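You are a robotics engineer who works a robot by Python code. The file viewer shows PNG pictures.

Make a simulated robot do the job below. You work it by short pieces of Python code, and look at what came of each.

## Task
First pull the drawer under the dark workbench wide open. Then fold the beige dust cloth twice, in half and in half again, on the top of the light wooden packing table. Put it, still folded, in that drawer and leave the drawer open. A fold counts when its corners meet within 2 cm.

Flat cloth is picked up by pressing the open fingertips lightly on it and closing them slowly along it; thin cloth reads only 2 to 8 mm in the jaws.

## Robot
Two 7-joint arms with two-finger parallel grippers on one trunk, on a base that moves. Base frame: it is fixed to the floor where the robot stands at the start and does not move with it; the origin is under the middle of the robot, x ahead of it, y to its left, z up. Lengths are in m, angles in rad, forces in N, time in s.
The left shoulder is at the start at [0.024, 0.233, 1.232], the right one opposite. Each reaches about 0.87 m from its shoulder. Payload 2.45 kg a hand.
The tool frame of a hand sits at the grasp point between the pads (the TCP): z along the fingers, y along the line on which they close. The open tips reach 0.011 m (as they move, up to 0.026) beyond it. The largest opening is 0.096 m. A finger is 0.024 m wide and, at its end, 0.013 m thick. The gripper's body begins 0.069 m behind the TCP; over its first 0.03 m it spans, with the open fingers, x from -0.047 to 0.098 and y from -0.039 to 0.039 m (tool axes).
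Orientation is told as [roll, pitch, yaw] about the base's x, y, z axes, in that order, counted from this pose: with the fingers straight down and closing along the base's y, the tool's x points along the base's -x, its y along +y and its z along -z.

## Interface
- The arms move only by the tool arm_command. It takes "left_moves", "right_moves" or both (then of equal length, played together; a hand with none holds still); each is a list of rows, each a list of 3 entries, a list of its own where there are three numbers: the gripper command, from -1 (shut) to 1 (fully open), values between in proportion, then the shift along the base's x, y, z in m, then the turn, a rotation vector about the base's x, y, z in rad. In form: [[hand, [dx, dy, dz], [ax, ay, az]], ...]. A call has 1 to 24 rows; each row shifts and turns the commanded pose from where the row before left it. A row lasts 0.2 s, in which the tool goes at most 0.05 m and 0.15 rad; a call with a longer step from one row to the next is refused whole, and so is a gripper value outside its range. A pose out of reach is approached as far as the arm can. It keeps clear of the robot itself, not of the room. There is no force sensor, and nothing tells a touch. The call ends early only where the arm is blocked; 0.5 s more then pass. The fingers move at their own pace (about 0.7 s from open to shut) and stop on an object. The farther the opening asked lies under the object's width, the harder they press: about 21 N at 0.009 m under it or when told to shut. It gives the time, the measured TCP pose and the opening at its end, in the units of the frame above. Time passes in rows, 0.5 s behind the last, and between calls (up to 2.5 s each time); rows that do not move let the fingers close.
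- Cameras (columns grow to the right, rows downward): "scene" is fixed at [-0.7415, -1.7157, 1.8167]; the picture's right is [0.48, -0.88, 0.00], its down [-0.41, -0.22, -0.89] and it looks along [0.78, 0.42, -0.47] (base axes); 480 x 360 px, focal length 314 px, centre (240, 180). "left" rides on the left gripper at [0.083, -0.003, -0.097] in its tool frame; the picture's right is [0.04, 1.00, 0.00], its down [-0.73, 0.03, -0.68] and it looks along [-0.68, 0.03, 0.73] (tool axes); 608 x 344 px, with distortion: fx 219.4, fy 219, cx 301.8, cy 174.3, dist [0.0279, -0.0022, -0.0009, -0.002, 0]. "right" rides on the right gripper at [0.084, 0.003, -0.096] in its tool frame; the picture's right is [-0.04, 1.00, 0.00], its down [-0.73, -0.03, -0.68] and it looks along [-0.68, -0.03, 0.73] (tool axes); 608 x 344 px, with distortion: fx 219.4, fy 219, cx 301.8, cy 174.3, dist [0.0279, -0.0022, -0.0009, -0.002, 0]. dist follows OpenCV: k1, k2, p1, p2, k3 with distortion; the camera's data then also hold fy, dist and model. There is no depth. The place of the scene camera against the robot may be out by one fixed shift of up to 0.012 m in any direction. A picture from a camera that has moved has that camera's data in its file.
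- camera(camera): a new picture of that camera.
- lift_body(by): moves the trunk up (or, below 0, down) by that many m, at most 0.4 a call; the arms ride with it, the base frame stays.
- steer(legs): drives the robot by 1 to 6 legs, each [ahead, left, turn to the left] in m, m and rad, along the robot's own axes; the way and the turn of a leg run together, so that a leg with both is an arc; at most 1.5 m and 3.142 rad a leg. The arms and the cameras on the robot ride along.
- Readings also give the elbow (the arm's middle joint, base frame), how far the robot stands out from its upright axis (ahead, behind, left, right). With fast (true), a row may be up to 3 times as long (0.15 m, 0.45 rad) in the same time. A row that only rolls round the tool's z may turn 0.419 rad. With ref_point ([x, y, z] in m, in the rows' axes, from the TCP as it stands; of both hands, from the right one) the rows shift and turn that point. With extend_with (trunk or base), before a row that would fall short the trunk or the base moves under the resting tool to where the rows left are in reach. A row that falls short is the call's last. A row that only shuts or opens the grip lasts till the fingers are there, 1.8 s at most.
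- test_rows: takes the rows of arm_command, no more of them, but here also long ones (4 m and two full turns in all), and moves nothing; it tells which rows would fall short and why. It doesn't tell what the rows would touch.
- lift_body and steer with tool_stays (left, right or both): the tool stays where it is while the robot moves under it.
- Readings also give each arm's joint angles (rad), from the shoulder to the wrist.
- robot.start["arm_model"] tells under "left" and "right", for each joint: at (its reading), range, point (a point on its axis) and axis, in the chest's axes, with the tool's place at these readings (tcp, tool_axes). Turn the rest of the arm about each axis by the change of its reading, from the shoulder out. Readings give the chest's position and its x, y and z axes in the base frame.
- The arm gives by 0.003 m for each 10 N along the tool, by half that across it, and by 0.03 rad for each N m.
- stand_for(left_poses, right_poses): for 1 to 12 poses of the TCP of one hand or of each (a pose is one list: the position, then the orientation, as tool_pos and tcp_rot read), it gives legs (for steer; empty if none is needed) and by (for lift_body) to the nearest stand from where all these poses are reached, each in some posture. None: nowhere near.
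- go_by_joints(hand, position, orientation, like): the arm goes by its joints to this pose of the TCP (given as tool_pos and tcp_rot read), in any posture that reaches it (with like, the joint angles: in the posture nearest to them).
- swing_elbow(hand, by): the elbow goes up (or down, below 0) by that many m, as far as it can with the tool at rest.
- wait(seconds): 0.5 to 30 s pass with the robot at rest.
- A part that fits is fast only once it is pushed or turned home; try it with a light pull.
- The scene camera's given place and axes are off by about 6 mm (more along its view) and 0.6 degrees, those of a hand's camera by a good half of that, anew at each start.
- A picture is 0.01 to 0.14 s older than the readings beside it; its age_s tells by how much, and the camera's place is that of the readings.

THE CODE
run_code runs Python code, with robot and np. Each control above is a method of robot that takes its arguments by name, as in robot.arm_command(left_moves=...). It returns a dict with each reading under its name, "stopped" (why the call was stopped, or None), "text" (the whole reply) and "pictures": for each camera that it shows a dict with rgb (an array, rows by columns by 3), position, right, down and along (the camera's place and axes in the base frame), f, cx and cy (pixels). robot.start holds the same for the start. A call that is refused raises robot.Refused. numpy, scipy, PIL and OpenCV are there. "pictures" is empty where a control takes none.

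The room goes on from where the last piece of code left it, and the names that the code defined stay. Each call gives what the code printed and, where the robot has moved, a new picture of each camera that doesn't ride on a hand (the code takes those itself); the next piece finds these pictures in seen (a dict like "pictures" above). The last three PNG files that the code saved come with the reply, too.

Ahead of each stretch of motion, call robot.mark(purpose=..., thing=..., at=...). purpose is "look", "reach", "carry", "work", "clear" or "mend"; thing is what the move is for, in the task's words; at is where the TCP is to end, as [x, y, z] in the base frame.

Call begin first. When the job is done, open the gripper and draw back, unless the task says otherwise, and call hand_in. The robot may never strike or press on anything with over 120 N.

Request:
begin()

```text
The code runs in /workdir/runs/start0.
t: 0.0
left_tool_pos: [0.4305, 0.1364, 0.8024]
left_tcp_rot: [-0.001, 0.003, 0.001]
left_finger_gap: 0.0956
left_joint angles: [0.264, -0.066, -0.218, 1.751, -0.012, -2.0, 0.223]
left_elbow: [0.1352, 0.2015, 0.9097]
right_tool_pos: [0.3538, -0.1484, 0.9091]
right_tcp_rot: [0.0, 0.001, 0.001]
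right_finger_gap: 0.0961
right_joint angles: [0.944, 0.75, -1.216, 2.197, 1.129, -1.742, 1.323]
right_elbow: [0.2443, -0.4457, 1.0786]
trunk travel left (down, up): [-0.399, 0.168]
robot x, y, heading: [0.0011, 0.0019, -0.005]
stands out: [0.478, 0.31, 0.292, 0.519]
chest position: [0.0076, 0.0008, 1.2307]
chest axes: [[0.9998, 0.0, -0.0222], [-0.0001, 1.0, -0.0004], [0.0222, 0.0004, 0.9998]]
at 0 s; pictures: scene
```

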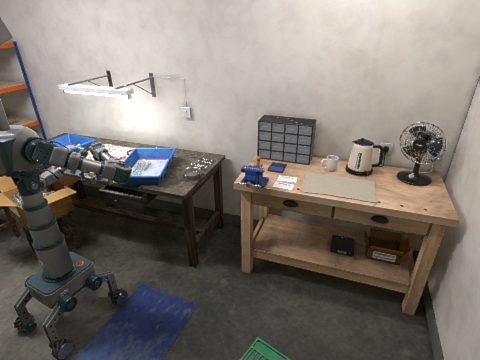

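```python
import numpy as np, cv2
from PIL import Image
s=robot.start
for k,v in s.items():
    if k not in('pictures','text'): print(k,v)
for c,p in s['pictures'].items():
    print(c,{k:v for k,v in p.items() if k!='rgb'})
def save(p,name,scale=2,crop=None):
    im=Image.fromarray(np.asarray(p['rgb']).astype(np.uint8))
    if crop: im=im.crop(crop)
    im=im.resize((int(im.width*scale),int(im.height*scale)),Image.LANCZOS); im.save(name)
P={}
for c in ['scene','left','right']:
    r=robot.camera(camera=c); P[c]=r['pictures'][c]
    print(c,{k:v for k,v in P[c].items() if k!='rgb'})
    save(P[c],c+'.png',3 if c=='scene' else 2)
```

```text
stopped None
t 0.0
left_tool_pos [0.4305, 0.1364, 0.8024]
left_tcp_rot [-0.001, 0.003, 0.001]
left_finger_gap 0.0956
left_joint angles [0.264, -0.066, -0.218, 1.751, -0.012, -2.0, 0.223]
left_elbow [0.1352, 0.2015, 0.9097]
right_tool_pos [0.3538, -0.1484, 0.9091]
right_tcp_rot [0.0, 0.001, 0.001]
right_finger_gap 0.0961
right_joint angles [0.944, 0.75, -1.216, 2.197, 1.129, -1.742, 1.323]
right_elbow [0.2443, -0.4457, 1.0786]
trunk travel left (down, up) [-0.399, 0.168]
robot x, y, heading [0.0011, 0.0019, -0.005]
stands out [0.478, 0.31, 0.292, 0.519]
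chest position [0.0076, 0.0008, 1.2307]
chest axes [[0.9998, 0.0, -0.0222], [-0.0001, 1.0, -0.0004], [0.0222, 0.0004, 0.9998]]
arm_model {'left': {'at': [0.2632, -0.06632, -0.21869, 1.75022, -0.01169, -2.00067, 0.22323], 'range': [[-1.15192, 2.96706], [-0.40143, 2.56563], [-2.56563, 2.56563], [0.03491, 2.51327], [-2.86234, 2.86234], [-2.00713, 2.00713], [-3.00197, 3.00197]], 'point': [[0.0162, 0.1609, 0.0012], [0.0162, 0.2319, 0.0013], [0.0433, 0.2251, -0.0979], [0.1349, 0.2027, -0.3209], [0.2366, 0.1791, -0.3038], [0.4254, 0.1358, -0.2095], [0.4267, 0.1358, -0.2645]], 'axis': [[0.0, -1.0, -0.0004], [0.9648, -0.0001, 0.2631], [-0.2625, 0.0658, 0.9627], [-0.2263, -0.974, 0.0049], [-0.8761, 0.2014, -0.438], [-0.2213, -0.9752, -0.0057], [-0.0243, -0.0003, 0.9997]], 'slides': [False, False, False, False, False, False, False], 'tcp': [0.4304, 0.1358, -0.416], 'tool_axes': [[-0.9997, -0.0001, -0.0243], [-0.0001, 1.0, 0.0003], [0.0243, 0.0003, -0.9997]]}, 'right': {'at': [0.94352, 0.75084, -1.21562, 2.1965, 1.12836, -1.74166, 1.32261], 'range': [[-1.15192, 2.96706], [-0.40143, 2.56563], [-2.56563, 2.56563], [0.03491, 2.51327], [-2.86234, 2.86234], [-2.00713, 2.00713], [-3.00197, 3.00197]], 'point': [[0.0162, -0.1619, 0.0011], [0.0162, -0.2329, 0.0011], [0.0773, -0.3031, -0.043], [0.2418, -0.4461, -0.1485], [0.2934, -0.3539, -0.1428], [0.3447, -0.1482, -0.1048], [0.346, -0.1481, -0.1598]], 'axis': [[0.0, -1.0, -0.0004], [-0.5845, 0.0003, -0.8114], [0.5932, -0.6821, -0.4276], [0.3555, -0.2546, 0.8993], [0.238, 0.9551, 0.1763], [0.9691, -0.2457, 0.0234], [0.0242, 0.0004, -0.9997]], 'slides': [False, False, False, False, False, False, False], 'tcp': [0.3497, -0.1481, -0.3113], 'tool_axes': [[-0.9997, 0.0001, -0.0242], [0.0001, 1.0, 0.0004], [0.0242, 0.0004, -0.9997]]}}
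scene {'position': array([-0.7415, -1.7157,  1.8167]), 'right': array([ 0.477 , -0.8789,  0.    ]), 'down': array([-0.4087, -0.2218, -0.8853]), 'along': array([ 0.7781,  0.4223, -0.465 ]), 'f': 314.2, 'cx': 240.0, 'cy': 180.0, 'age_s': 0.047}
right {'position': array([ 0.2697, -0.1455,  1.0055]), 'right': array([ 0.0407,  0.9992, -0.0012]), 'down': array([ 0.7347, -0.0291,  0.6778]), 'along': array([ 0.6772, -0.0285, -0.7353]), 'f': 219.4, 'cx': 301.8, 'cy': 174.3, 'fy': 219.0, 'dist': array([ 0.0279, -0.0022, -0.0009, -0.002 ,  0.    ]), 'model': 'radial', 'age_s': 0.019}
left {'position': array([0.3477, 0.1333, 0.8988]), 'right': array([-4.000e-02,  9.992e-01,  2.000e-04]), 'down': array([0.7339, 0.0292, 0.6786]), 'along': array([ 0.678 ,  0.0273, -0.7345]), 'f': 219.4, 'cx': 301.8, 'cy': 174.3, 'fy': 219.0, 'dist': array([ 0.0279, -0.0022, -0.0009, -0.002 ,  0.    ]), 'model': 'radial', 'age_s': 0.048}
scene {'position': array([-0.7415, -1.7157,  1.8167]), 'right': array([ 0.477 , -0.8789,  0.    ]), 'down': array([-0.4087, -0.2218, -0.8853]), 'along': array([ 0.7781,  0.4223, -0.465 ]), 'f': 314.2, 'cx': 240.0, 'cy': 180.0, 'age_s': 0.047}
left {'position': array([0.3477, 0.1333, 0.8988]), 'right': array([-4.000e-02,  9.992e-01,  2.000e-04]), 'down': array([0.7339, 0.0292, 0.6786]), 'along': array([ 0.678 ,  0.0273, -0.7345]), 'f': 219.4, 'cx': 301.8, 'cy': 174.3, 'fy': 219.0, 'dist': array([ 0.0279, -0.0022, -0.0009, -0.002 ,  0.    ]), 'model': 'radial', 'age_s': 0.048}
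right {'position': array([ 0.2697, -0.1455,  1.0055]), 'right': array([ 0.0407,  0.9992, -0.0012]), 'down': array([ 0.7347, -0.0291,  0.6778]), 'along': array([ 0.6772, -0.0285, -0.7353]), 'f': 219.4, 'cx': 301.8, 'cy': 174.3, 'fy': 219.0, 'dist': array([ 0.0279, -0.0022, -0.0009, -0.002 ,  0.    ]), 'model': 'radial', 'age_s': 0.019}
at 0 s; pictures: scene.png, left.png, right.png
```

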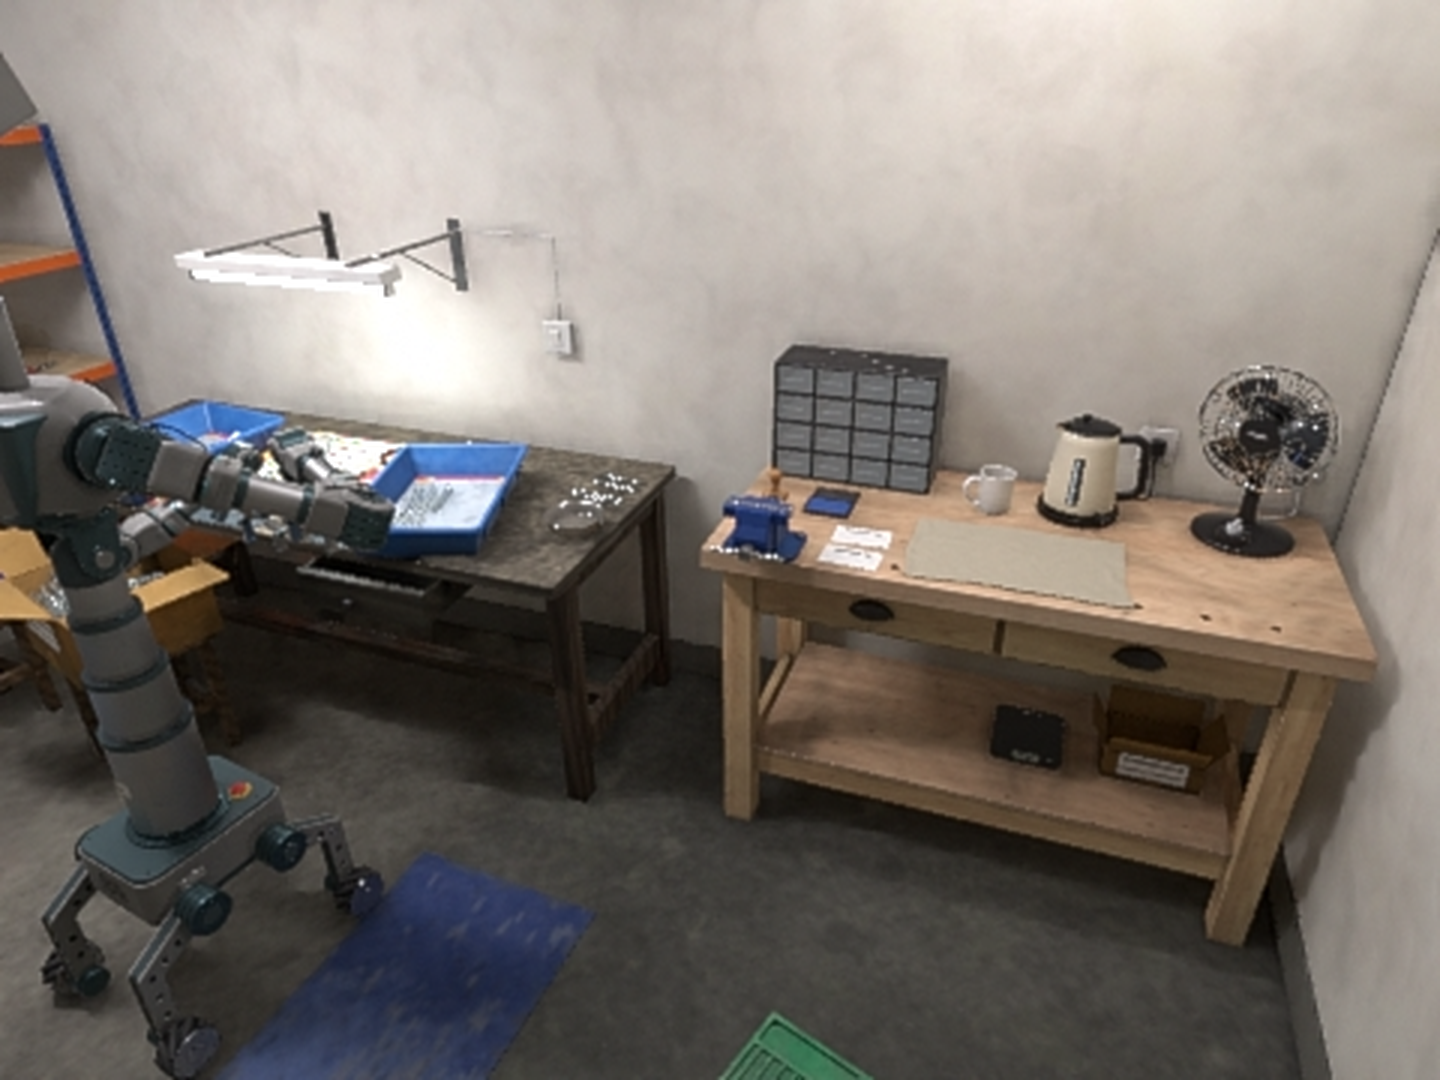

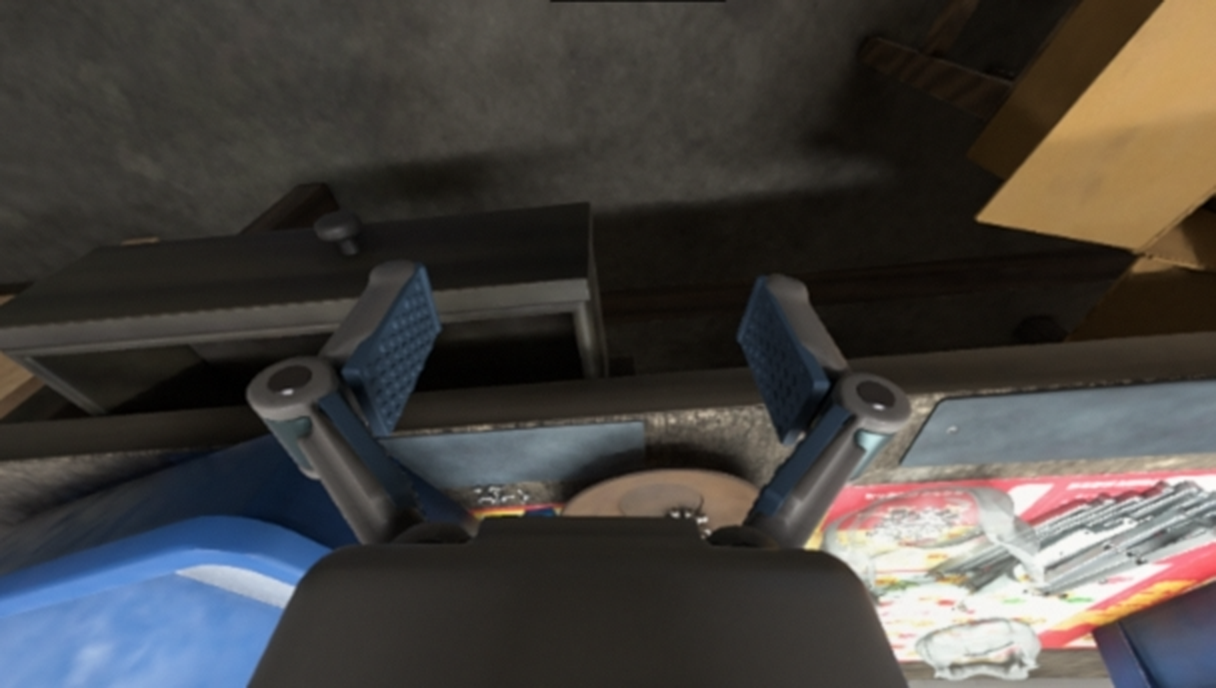

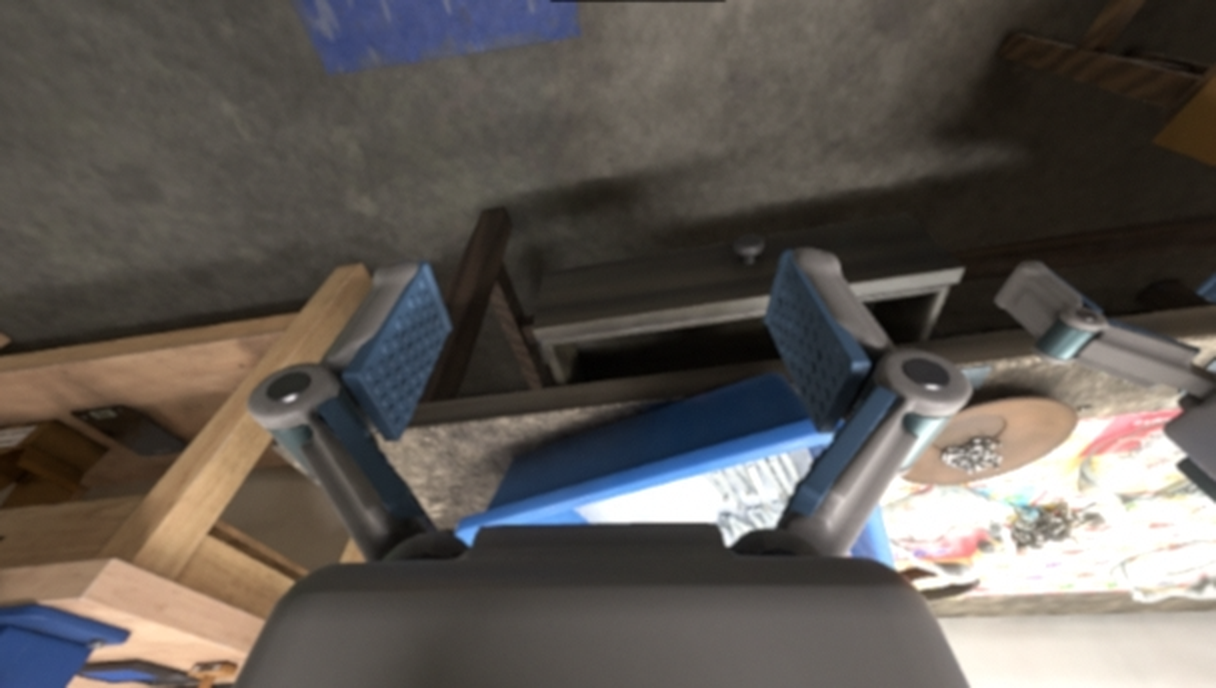

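```python
from scipy.spatial.transform import Rotation as Rot
def ray(p,u,v):
    f=p['f']; fy=p.get('fy',f)
    if 'dist' in p and p['dist'] is not None:
        K=np.array([[f,0,p['cx']],[0,fy,p['cy']],[0,0,1.]])
        xy=cv2.undistortPoints(np.array([[[u,v]]],float),K,np.asarray(p['dist'],float))[0,0]
    else: xy=[(u-p['cx'])/f,(v-p['cy'])/fy]
    d=np.asarray(p['along'])+xy[0]*np.asarray(p['right'])+xy[1]*np.asarray(p['down'])
    return np.asarray(p['position'],float),d/np.linalg.norm(d)
def onz(p,u,v,z):
    o,d=ray(p,u,v); return o+d*(z-o[2])/d[2]
def tri(*obs):
    A=np.zeros((3,3));b=np.zeros(3);R=[]
    for p,u,v in obs:
        o,d=ray(p,u,v);M=np.eye(3)-np.outer(d,d);A+=M;b+=M@o;R.append((o,M))
    X=np.linalg.solve(A,b)
    return X,[round(float(np.linalg.norm(M@(X-o))),4) for o,M in R]
def proj(p,X):
    X=np.atleast_2d(np.asarray(X,float))-p['position']
    c=np.stack([X@p['right'],X@p['down'],X@p['along']],1)
    f=p['f']; fy=p.get('fy',f)
    K=np.array([[f,0,p['cx']],[0,fy,p['cy']],[0,0,1.]])
    d=np.asarray(p['dist'],float) if 'dist' in p else np.zeros(5)
    return cv2.projectPoints(c,np.zeros(3),np.zeros(3),K,d)[0][:,0]
def zoom(p,name,box,scale,gamma=1.0,step=10):
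    from PIL import ImageDraw
    a=np.asarray(p['rgb']).astype(float)/255
    a=(a**gamma*255).astype(np.uint8)
    im=Image.fromarray(a).crop(box); im=im.resize((im.width*scale,im.height*scale),Image.BICUBIC)
    d=ImageDraw.Draw(im)
    for u in range((box[0]+step-1)//step*step,box[2],step):
        x=(u-box[0]+.5)*scale; d.line([x,0,x,6],fill=(255,255,0)); d.text((x-8,7),str(u),fill=(255,255,0))
    for v in range((box[1]+step-1)//step*step,box[3],step):
        y=(v-box[1]+.5)*scale; d.line([0,y,6,y],fill=(255,255,0)); d.text((8,y-5),str(v),fill=(255,255,0))
    im.save(name)
np.set_printoptions(precision=4,suppress=True)
P0=dict(P)
zoom(P['left'],'a.png',(0,70,330,230),4,0.55)
zoom(P['right'],'b.png',(220,80,520,230),4,0.55)
zoom(P['scene'],'c.png',(60,140,240,280),7,0.55)
```

```text
at 0 s; pictures: a.png, b.png, c.png
```

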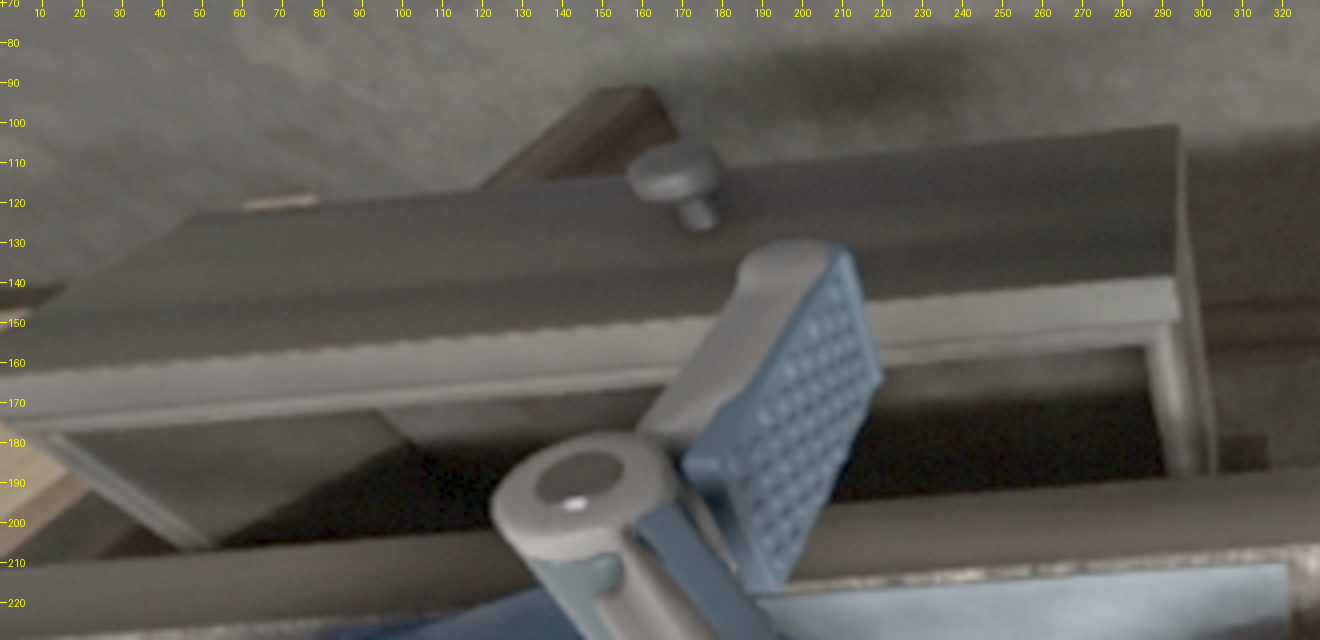

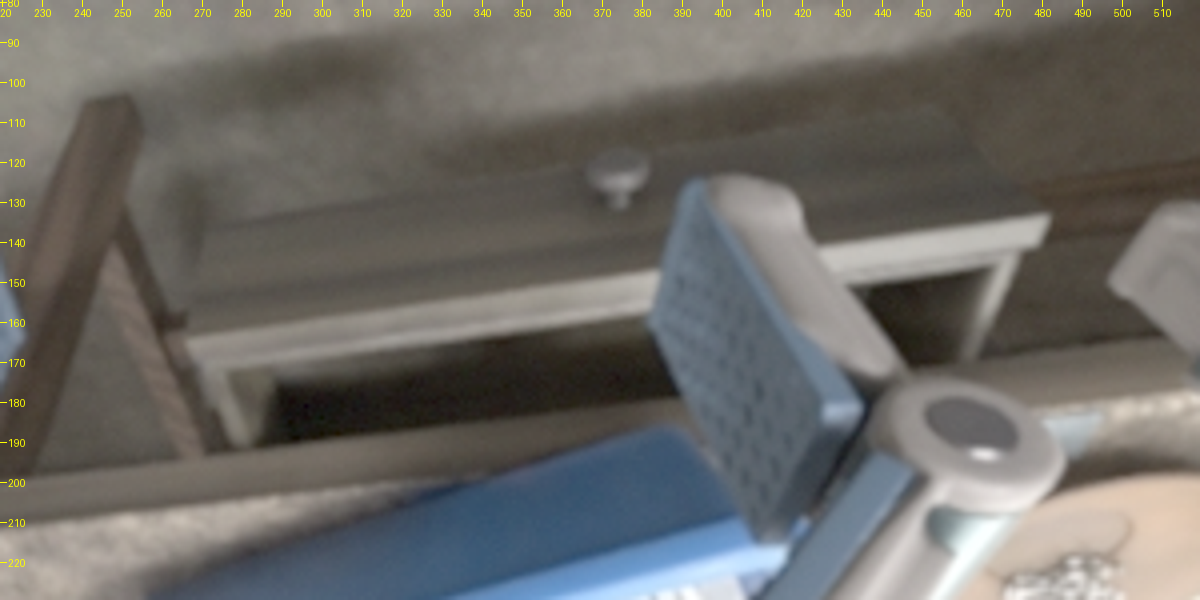

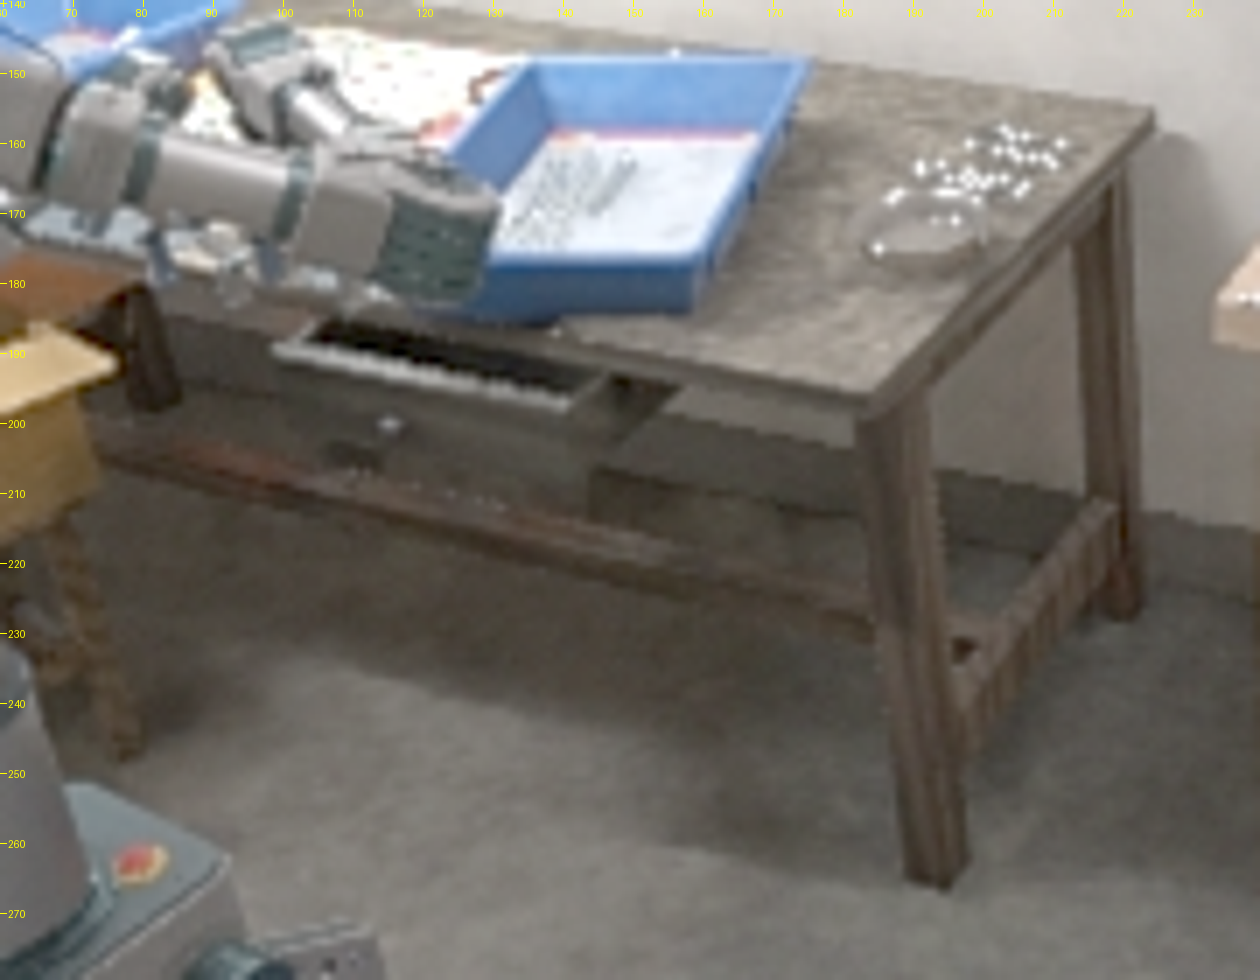

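```python
L,R,S=P0['left'],P0['right'],P0['scene']
print('knob',tri((L,168.5,112.5),(R,374,122)), tri((L,168.5,112.5),(R,374,122),(S,115.3,200.3)))
print('stem base',tri((L,174.5,125),(R,374,130)))
print('front top left outer',tri((L,293,138.5),(R,481.5,132.5)),tri((L,293,138.5),(R,481.5,132.5),(S,98.5,189.5)))
print('front top left inner',tri((L,294,149),(R,479,140.5)))
print('front top right outer',tri((R,266,164),(S,140,198)))
print('front bottom left',tri((L,294,101),(R,454,106)))
print('front bottom right',tri((L,48,123),(R,271,137)))
print('inner corner left',tri((L,286,156),(R,466,146)))
print('inner corner right',tri((L,15,178),(R,276,172)))
print('leg foot',tri((L,157,92),(R,246,104)), onz(S,194,266,0), onz(S,220,228,0))
for z in (0.7,0.72,0.74,0.76,0.78):
    print(z,onz(S,184.5,196.5,z),onz(S,224,155,z), onz(L,300,213,z),onz(L,0,230,z),onz(L,600,185,z),onz(R,230,209,z))
print('table legs',onz(S,246,273,0),onz(S,409,314,0))
zoom(S,'c.png',(225,100,480,330),5,1)
```

```text
knob (array([ 0.4793, -0.0228,  0.6477]), [0.0034, 0.0034]) (array([ 0.4904, -0.0274,  0.6479]), [0.0066, 0.0143, 0.0207])
stem base (array([ 0.4949, -0.0204,  0.6499]), [0.0035, 0.0035])
front top left outer (array([0.4727, 0.1293, 0.7047]), [0.003, 0.003]) (array([0.4866, 0.1274, 0.6996]), [0.006, 0.0146, 0.0202])
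front top left inner (array([0.4852, 0.1306, 0.7071]), [0.0022, 0.0022])
front top right outer (array([ 0.5468, -0.2273,  0.695 ]), [0.0153, 0.0153])
front bottom left (array([0.4705, 0.1285, 0.6181]), [0.0038, 0.0038])
front bottom right (array([ 0.5274, -0.222 ,  0.6087]), [0.0022, 0.0022])
inner corner left (array([0.5006, 0.1215, 0.6999]), [0.0022, 0.0022])
inner corner right (array([ 0.5513, -0.2064,  0.6958]), [0.0032, 0.0032])
leg foot (array([ 0.7278, -0.429 ,  0.0165]), [0.0075, 0.0075]) [ 0.7903 -0.4565  0.    ] [ 1.3326 -0.3708 -0.    ]
0.7 [ 0.7265 -0.4802  0.7   ] [ 1.484  -0.3439  0.7   ] [0.609  0.1412 0.7   ] [ 0.6656 -0.312   0.7   ] [0.5351 0.5139 0.7   ] [ 0.6491 -0.3198  0.7   ]
0.72 [ 0.7002 -0.5023  0.72  ] [ 1.4441 -0.3684  0.72  ] [0.5827 0.1404 0.72  ] [ 0.6336 -0.2672  0.72  ] [0.5163 0.4756 0.72  ] [ 0.6243 -0.3084  0.72  ]
0.74 [ 0.6739 -0.5245  0.74  ] [ 1.4043 -0.393   0.74  ] [0.5564 0.1396 0.74  ] [ 0.6016 -0.2224  0.74  ] [0.4974 0.4373 0.74  ] [ 0.5995 -0.297   0.74  ]
0.76 [ 0.6476 -0.5466  0.76  ] [ 1.3644 -0.4176  0.76  ] [0.5302 0.1388 0.76  ] [ 0.5696 -0.1776  0.76  ] [0.4786 0.399  0.76  ] [ 0.5746 -0.2856  0.76  ]
0.78 [ 0.6213 -0.5687  0.78  ] [ 1.3246 -0.4421  0.78  ] [0.5039 0.138  0.78  ] [ 0.5377 -0.1328  0.78  ] [0.4597 0.3607 0.78  ] [ 0.5498 -0.2742  0.78  ]
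table legs [ 0.9233 -0.8665  0.    ] [ 1.1136 -2.0284  0.    ]
at 0 s; pictures: c.png
```

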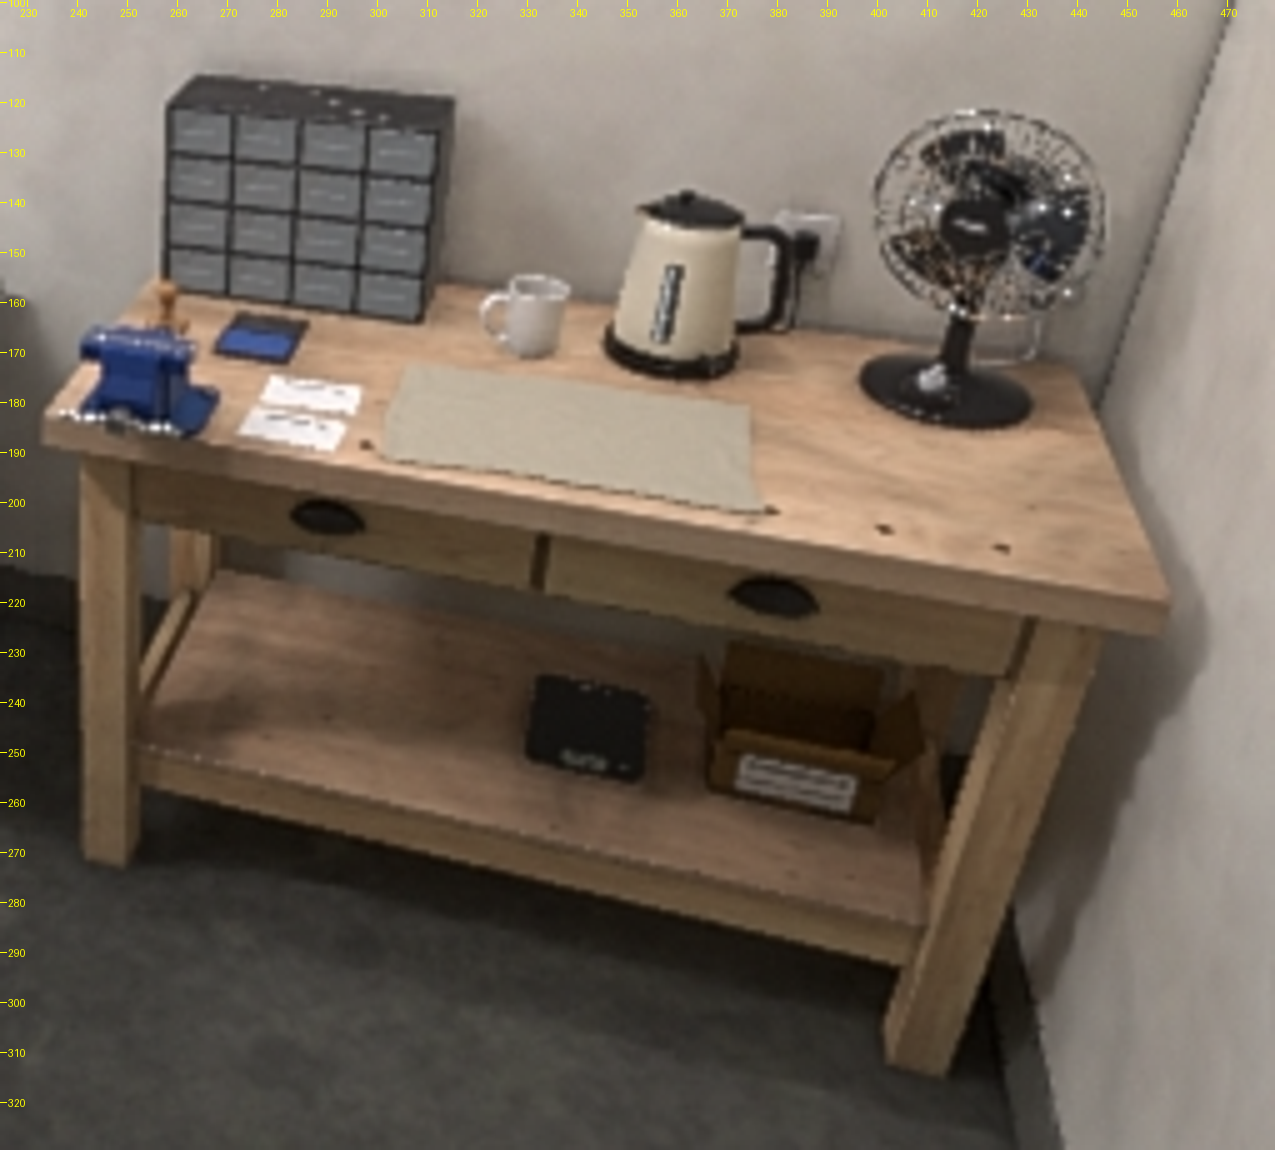

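```python
th=0.161
U=np.array([np.cos(th),np.sin(th),0]);W=np.array([-np.sin(th),np.cos(th),0]);Z=np.array([0,0,1.])
def room(X): X=np.asarray(X); return np.array([X@U,X@W,X[2]])
def base(u,w,z): return u*U+w*W+z*Z
zoom(R,'a.png',(0,110,220,344),5,0.9)
zoom(S,'b.png',(0,230,330,360),4,0.7)
for z in (0.78,0.8,0.82,0.85,0.88,0.9):
    print(z,'corners',room(onz(S,233,183,z)),room(onz(S,458,220,z)),room(onz(S,439,173,z)),'cloth',[room(onz(S,*q,z))[:2] for q in [(306.3,172.5),(374.5,180.5),(376.5,202),(300.5,191)]])
print('table corner',tri((S,233,183),(R,37,299)),tri((S,233,188),(R,55,280)))
for z in (0,0.1,0.2,0.3): print('crate',z,room(onz(S,258,338,z)),room(onz(S,240,360,z)),room(onz(S,290,360,z)))
print('mat',[room(onz(S,*q,0)) for q in [(143,285),(198,305),(165,360),(77,360)]])
print('bench legs',room(onz(S,194,266,0)),room(onz(S,220,228,0)),'stool',room(onz(S,78,247,0)))
print('wall',room(onz(S,424,290,0)),room(onz(S,436,355,0)))
```

```text
0.78 corners [ 0.7978 -0.8922  0.78  ] [ 0.8033 -2.2609  0.78  ] [ 1.4481 -2.2786  0.78  ] cloth [array([ 1.1321, -1.3491]), array([ 1.163 , -1.8241]), array([ 0.8586, -1.8279]), array([ 0.8405, -1.3553])]
0.8 corners [ 0.7629 -0.9054  0.8   ] [ 0.7684 -2.2476  0.8   ] [ 1.4008 -2.265   0.8   ] cloth [array([ 1.0908, -1.3534]), array([ 1.1212, -1.8193]), array([ 0.8226, -1.823 ]), array([ 0.8049, -1.3595])]
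0.82 corners [ 0.7281 -0.9185  0.82  ] [ 0.7335 -2.2344  0.82  ] [ 1.3534 -2.2515  0.82  ] cloth [array([ 1.0495, -1.3578]), array([ 1.0793, -1.8145]), array([ 0.7867, -1.8181]), array([ 0.7692, -1.3637])]
0.85 corners [ 0.6759 -0.9383  0.85  ] [ 0.6811 -2.2145  0.85  ] [ 1.2823 -2.2311  0.85  ] cloth [array([ 0.9876, -1.3643]), array([ 1.0165, -1.8073]), array([ 0.7327, -1.8108]), array([ 0.7158, -1.3701])]
0.88 corners [ 0.6237 -0.958   0.88  ] [ 0.6287 -2.1947  0.88  ] [ 1.2113 -2.2107  0.88  ] cloth [array([ 0.9257, -1.3708]), array([ 0.9537, -1.8001]), array([ 0.6787, -1.8035]), array([ 0.6623, -1.3764])]
0.9 corners [ 0.5889 -0.9712  0.9   ] [ 0.5938 -2.1814  0.9   ] [ 1.1639 -2.1971  0.9   ] cloth [array([ 0.8845, -1.3752]), array([ 0.9119, -1.7952]), array([ 0.6427, -1.7986]), array([ 0.6267, -1.3806])]
table corner (array([ 0.8431, -0.8013,  0.8181]), [0.0138, 0.0138]) (array([ 0.8463, -0.798 ,  0.7755]), [0.0158, 0.0158])
crate 0 [ 0.2583 -1.2535  0.    ] [ 0.0849 -1.193   0.    ] [ 0.183  -1.4737  0.    ]
crate 0.1 [ 0.1886 -1.2712  0.1   ] [ 0.0248 -1.214   0.1   ] [ 0.1175 -1.4793  0.1   ]
crate 0.2 [ 0.119  -1.2889  0.2   ] [-0.0353 -1.235   0.2   ] [ 0.052  -1.4849  0.2   ]
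crate 0.3 [ 0.0493 -1.3066  0.3   ] [-0.0954 -1.256   0.3   ] [-0.0135 -1.4904  0.3   ]
mat [array([ 0.3951, -0.3037,  0.    ]), array([ 0.3647, -0.7804, -0.    ]), array([-0.0623, -0.7719, -0.    ]), array([-0.235 , -0.2779,  0.    ])]
bench legs [ 0.7069 -0.5773  0.    ] [ 1.2559 -0.5796 -0.    ] stool [0.5825 0.4986 0.    ]
wall [ 1.045  -2.3118  0.    ] [ 0.5044 -2.2994  0.    ]
at 0 s; pictures: a.png, b.png
```

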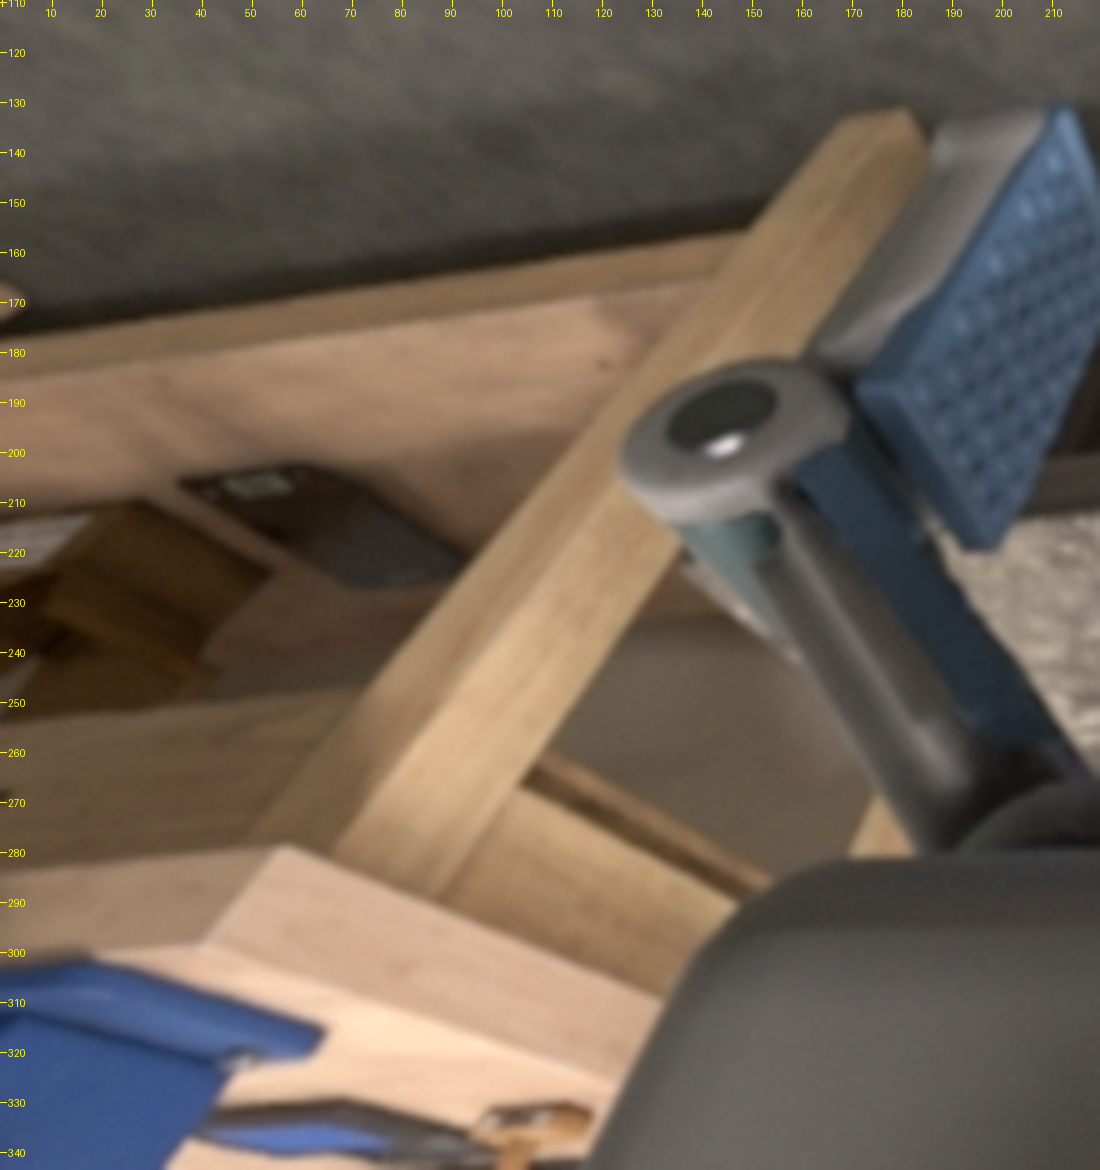

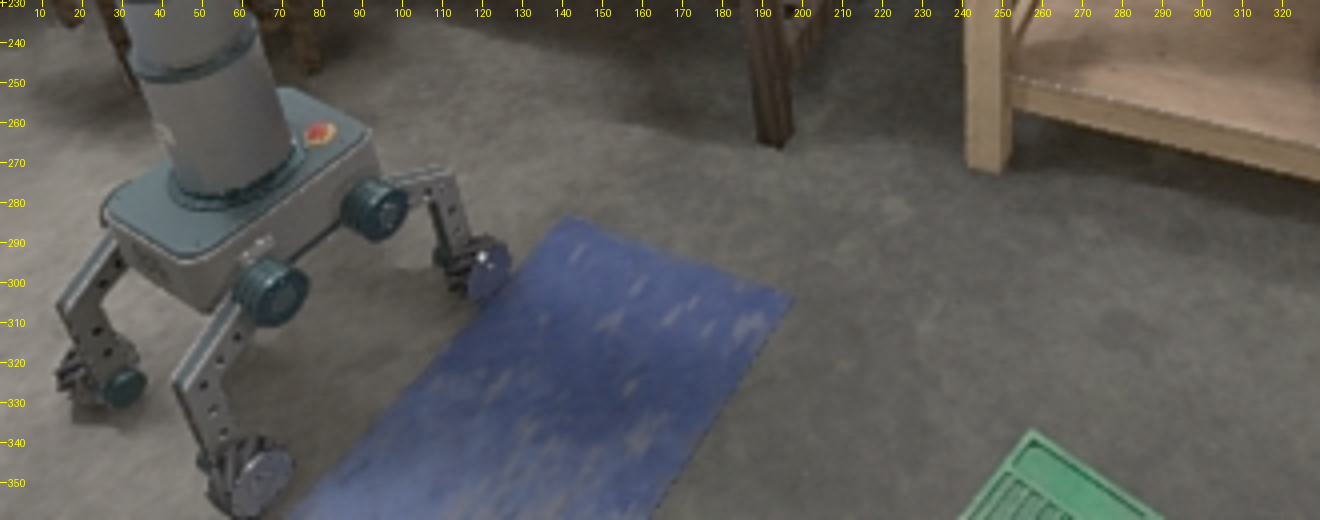

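```python
st=dict(robot.start)
def upd(r):
    global st
    for k,v in r.items():
        if k not in('pictures','text'): st[k]=v
    return r
def show(r=None):
    if r is not None: upd(r); print('stopped:',r.get('stopped'))
    print('t',st['t'],'base',st['robot x, y, heading'],'room',room(list(st['robot x, y, heading'][:2])+[0])[:2],'chest',st['chest position'],'out',st['stands out'])
    for h in('left','right'):
        print(h,'room',room(st[h+'_tool_pos']),'rot',st[h+'_tcp_rot'],'gap',st[h+'_finger_gap'],'q',st[h+'_joint angles'],'elb',room(st[h+'_elbow']))
def leg_to(u,w,head,frm=None):
    x,y,h=frm if frm is not None else st['robot x, y, heading']
    T=base(u,w,0)[:2]-np.array([x,y]); c,s_=np.cos(h),np.sin(h)
    d=np.array([c*T[0]+s_*T[1],-s_*T[0]+c*T[1]]); t=head-h
    if abs(t)>1e-6:
        V=np.array([[np.sin(t),-(1-np.cos(t))],[1-np.cos(t),np.sin(t)]])/t; d=np.linalg.solve(V,d)
    return [float(d[0]),float(d[1]),float(t)]
def cam(c):
    r=robot.camera(camera=c); upd(r); return r['pictures'][c]
robot.mark(purpose='reach',thing='drawer under the dark workbench',at=[0.479,-0.023,0.648])
lg=leg_to(-0.13,-0.22,th);print(lg)
r=robot.steer(legs=[lg]);show(r);print(r['text'])
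L1=cam('left');R1=cam('right');save(L1,'l.png');save(R1,'r.png')
```

```text
[-0.11268747502047027, -0.23209516274150555, 0.166]
stopped: None
t 2.5 base [-0.0936, -0.2395, 0.172] room [-0.1308 -0.2214] chest [-0.0871, -0.2309, 1.2328] out [0.478, 0.309, 0.295, 0.519]
left room [ 0.2976 -0.0783  0.8035] rot [-0.001, 0.003, 0.169] gap 0.0956 q [0.262, -0.07, -0.223, 1.754, -0.016, -2.004, 0.227] elb [ 0.0023 -0.0133  0.9067]
right room [ 0.222  -0.3624  0.9108] rot [-0.001, 0.001, 0.169] gap 0.0961 q [0.941, 0.759, -1.215, 2.201, 1.127, -1.737, 1.319] elb [ 0.1143 -0.6657  1.0782]
t: 2.5
left_tool_pos: [0.3063, -0.0296, 0.8035]
left_tcp_rot: [-0.001, 0.003, 0.169]
left_finger_gap: 0.0956
left_joint angles: [0.262, -0.07, -0.223, 1.754, -0.016, -2.004, 0.227]
left_elbow: [0.0044, -0.0128, 0.9067]
right_tool_pos: [0.2772, -0.3221, 0.9108]
right_tcp_rot: [-0.001, 0.001, 0.169]
right_finger_gap: 0.0961
right_joint angles: [0.941, 0.759, -1.215, 2.201, 1.127, -1.737, 1.319]
right_elbow: [0.2195, -0.6388, 1.0782]
trunk travel left (down, up): [-0.399, 0.168]
robot x, y, heading: [-0.0936, -0.2395, 0.172]
stands out: [0.478, 0.309, 0.295, 0.519]
chest position: [-0.0871, -0.2309, 1.2328]
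chest axes: [[0.9854, 0.1685, -0.0234], [-0.1686, 0.9857, -0.0028], [0.0226, 0.0066, 0.9997]]
at 2 s; pictures: scene, l.png, r.png
```

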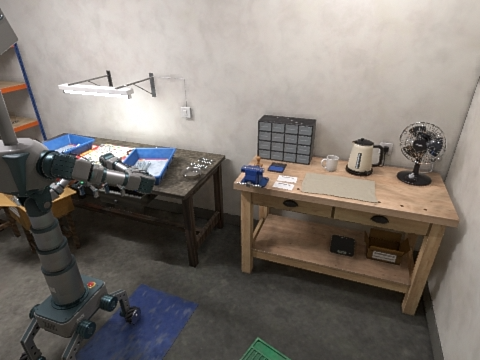

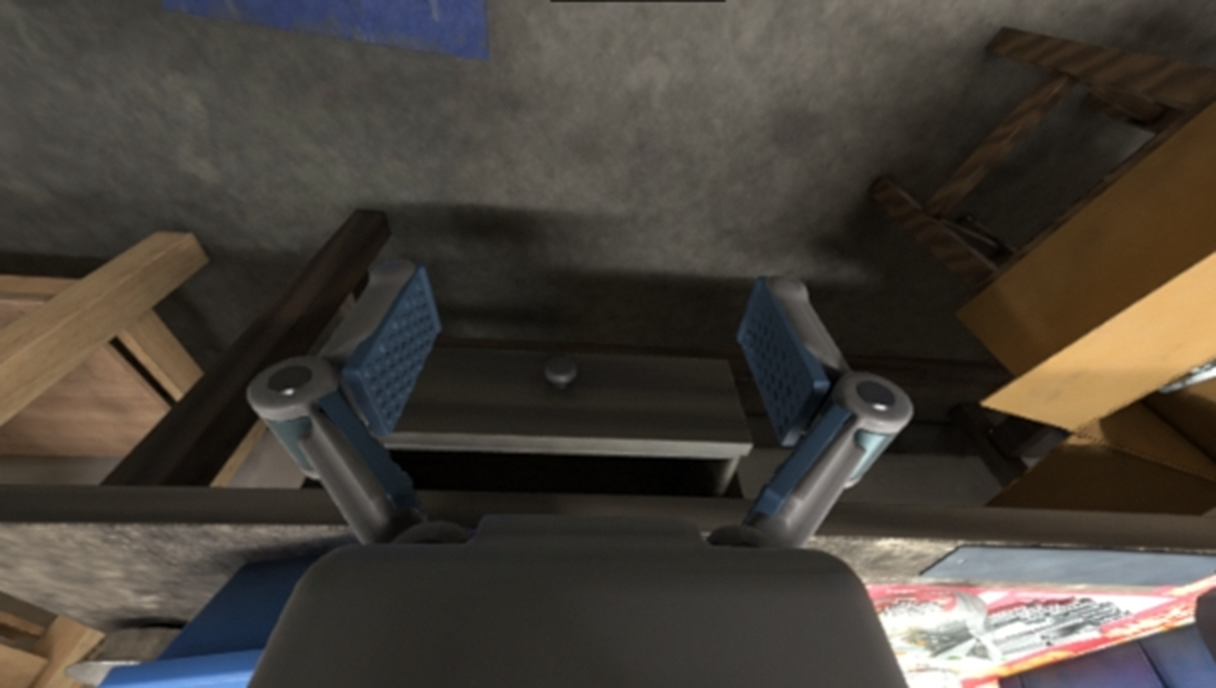

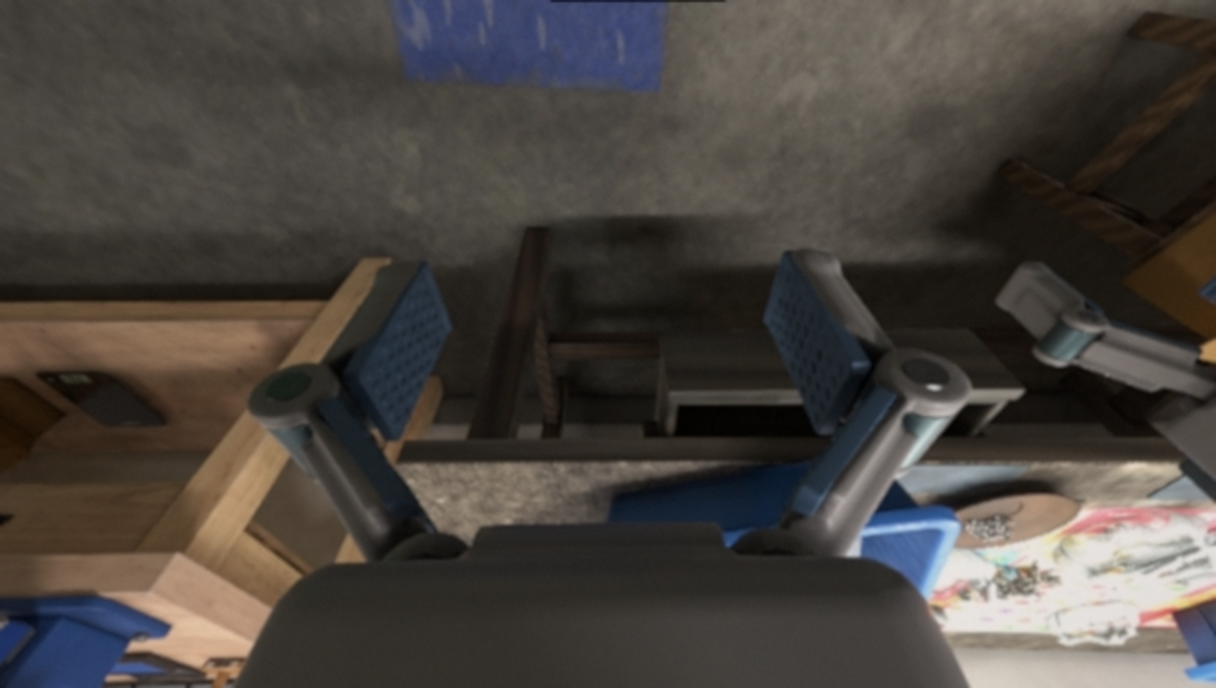

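```python
zoom(L1,'a.png',(180,150,400,260),6,0.55)
print('knob',[room(x) if i==0 else x for i,x in enumerate(tri((L,168.5,112.5),(L1,280.5,185.5)))])
print('knob',[room(x) if i==0 else x for i,x in enumerate(tri((L,168.5,112.5),(R,374,122),(L1,280.5,185.5)))])
R0=np.diag([-1.,1,-1])
def Rof(rpy): return Rot.from_euler('xyz',rpy)
def pose(h): return np.array(st[h+'_tool_pos'],float),Rof(st[h+'_tcp_rot'])
def ori(yaw=0,pitch=0,roll=0): # in room axes
    return Rot.from_euler('z',th)*Rot.from_euler('xyz',[roll,pitch,yaw])
cmd={h:pose(h) for h in('left','right')}
def mkrows(start,poses,grips):
    rows=[];p,Rr=start
    for (p2,R2),g in zip(poses,grips):
        rows.append([float(g),[float(x) for x in p2-p],[float(x) for x in (R2*Rr.inv()).as_rotvec()]]);p,Rr=p2,R2
    return rows
def line(a,b,n,ease=False):
    out=[];rv=(b[1]*a[1].inv()).as_rotvec()
    for i in range(1,n+1):
        t=i/n
        if ease: t=0.5*t+0.5*(t*t*(3-2*t))
        out.append((a[0]+(b[0]-a[0])*t,Rot.from_rotvec(rv*t)*a[1]))
    return out
a=pose('left');pre=(base(0.42,-0.0995,0.69),ori(pitch=-0.85));g=(base(0.469,-0.0995,0.648),ori(pitch=-0.85));e=(base(0.19,-0.0995,0.648),ori(pitch=-0.85))
ps=line(a,pre,7)+line(pre,g,3)+line(g,e,8)
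print(robot.test_rows(left_moves=mkrows(a,ps,[1]*len(ps)))['text'])
```

```text
knob [array([ 0.4747, -0.1033,  0.6467]), [0.0015, 0.0015]]
knob [array([ 0.4697, -0.1008,  0.6497]), [0.0027, 0.0049, 0.0039]]
every row is in reach
at 2 s; pictures: scene, a.png
```

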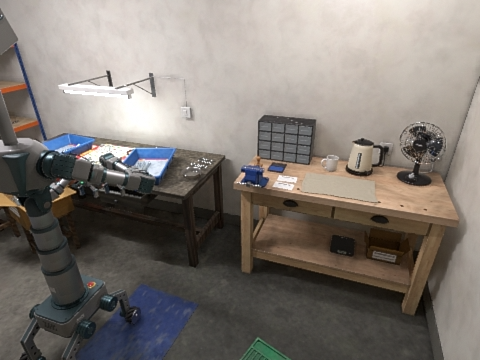

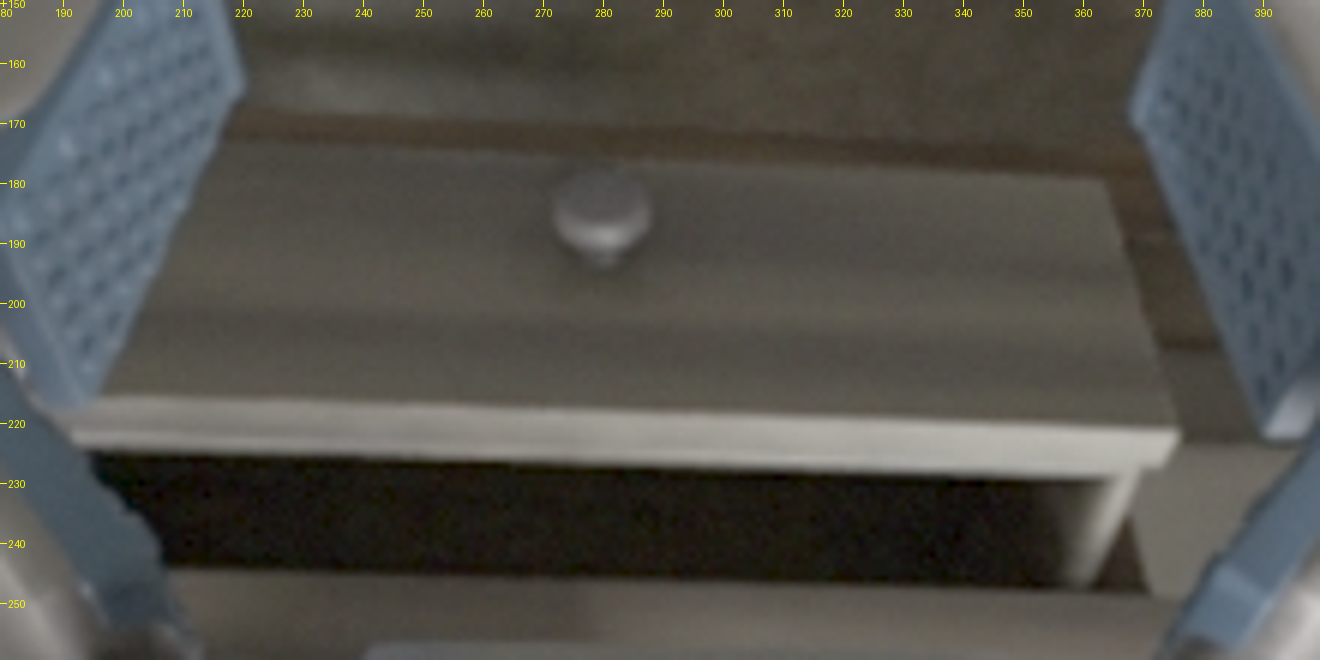

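```python
def go(left=None,right=None,gl=None,gr=None,**kw):
    """left/right: lists of absolute poses; gl/gr: grips"""
    args={}
    for h,ps,g in(('left',left,gl),('right',right,gr)):
        if ps is None: continue
        if np.isscalar(g): g=[g]*len(ps)
        args[h+'_moves']=mkrows(cmd[h],ps,g)
    r=robot.arm_command(**args,**kw);upd(r)
    for h,ps in(('left',left),('right',right)):
        if ps is None: continue
        cmd[h]=ps[-1]
        p,Rr=pose(h); print(h,'err room',room(p-ps[-1][0]),'roterr',(Rr*ps[-1][1].inv()).as_rotvec())
        if r.get('stopped'): cmd[h]=pose(h)
    show(r)
    if r.get('stopped'): print(r['text'])
    return r
def sync():
    for h in('left','right'): cmd[h]=pose(h)
sync()
Rk=ori(pitch=-0.87); zk=Rk.apply([0,0,-1.])
knob=base(0.473,-0.102,0.648)
pre=(knob-0.06*zk,Rk)
ps=line(cmd['left'],pre,8,True)
robot.mark(purpose='reach',thing='knob of the drawer under the dark workbench',at=list(knob-0.014*zk))
r=go(left=ps,gl=np.linspace(0.95,0.35,8))
print(r['pictures'].keys())
L2=cam('left');save(L2,'l.png');zoom(L2,'a.png',(220,90,400,220),6,0.55)
print(proj(L2,knob))
```

```text
left err room [-0.0007 -0.0009 -0.0003] roterr [-0.0006 -0.0001  0.0042]
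stopped: None
t 5.1 base [-0.0936, -0.2391, 0.172] room [-0.1307 -0.221 ] chest [-0.0874, -0.2307, 1.2328] out [0.583, 0.309, 0.296, 0.518]
left room [ 0.4264 -0.1029  0.6864] rot [-0.001, -0.87, 0.166] gap 0.0648 q [0.162, -0.073, -0.278, 1.272, -0.417, -0.614, 0.504] elb [-0.0329 -0.0159  0.8994]
right room [ 0.2224 -0.361   0.9093] rot [-0.001, 0.001, 0.169] gap 0.0961 q [0.941, 0.757, -1.215, 2.201, 1.127, -1.738, 1.321] elb [ 0.1147 -0.6632  1.0811]
dict_keys([])
[[300.5758 116.6364]]
at 5 s; pictures: scene, l.png, a.png
```

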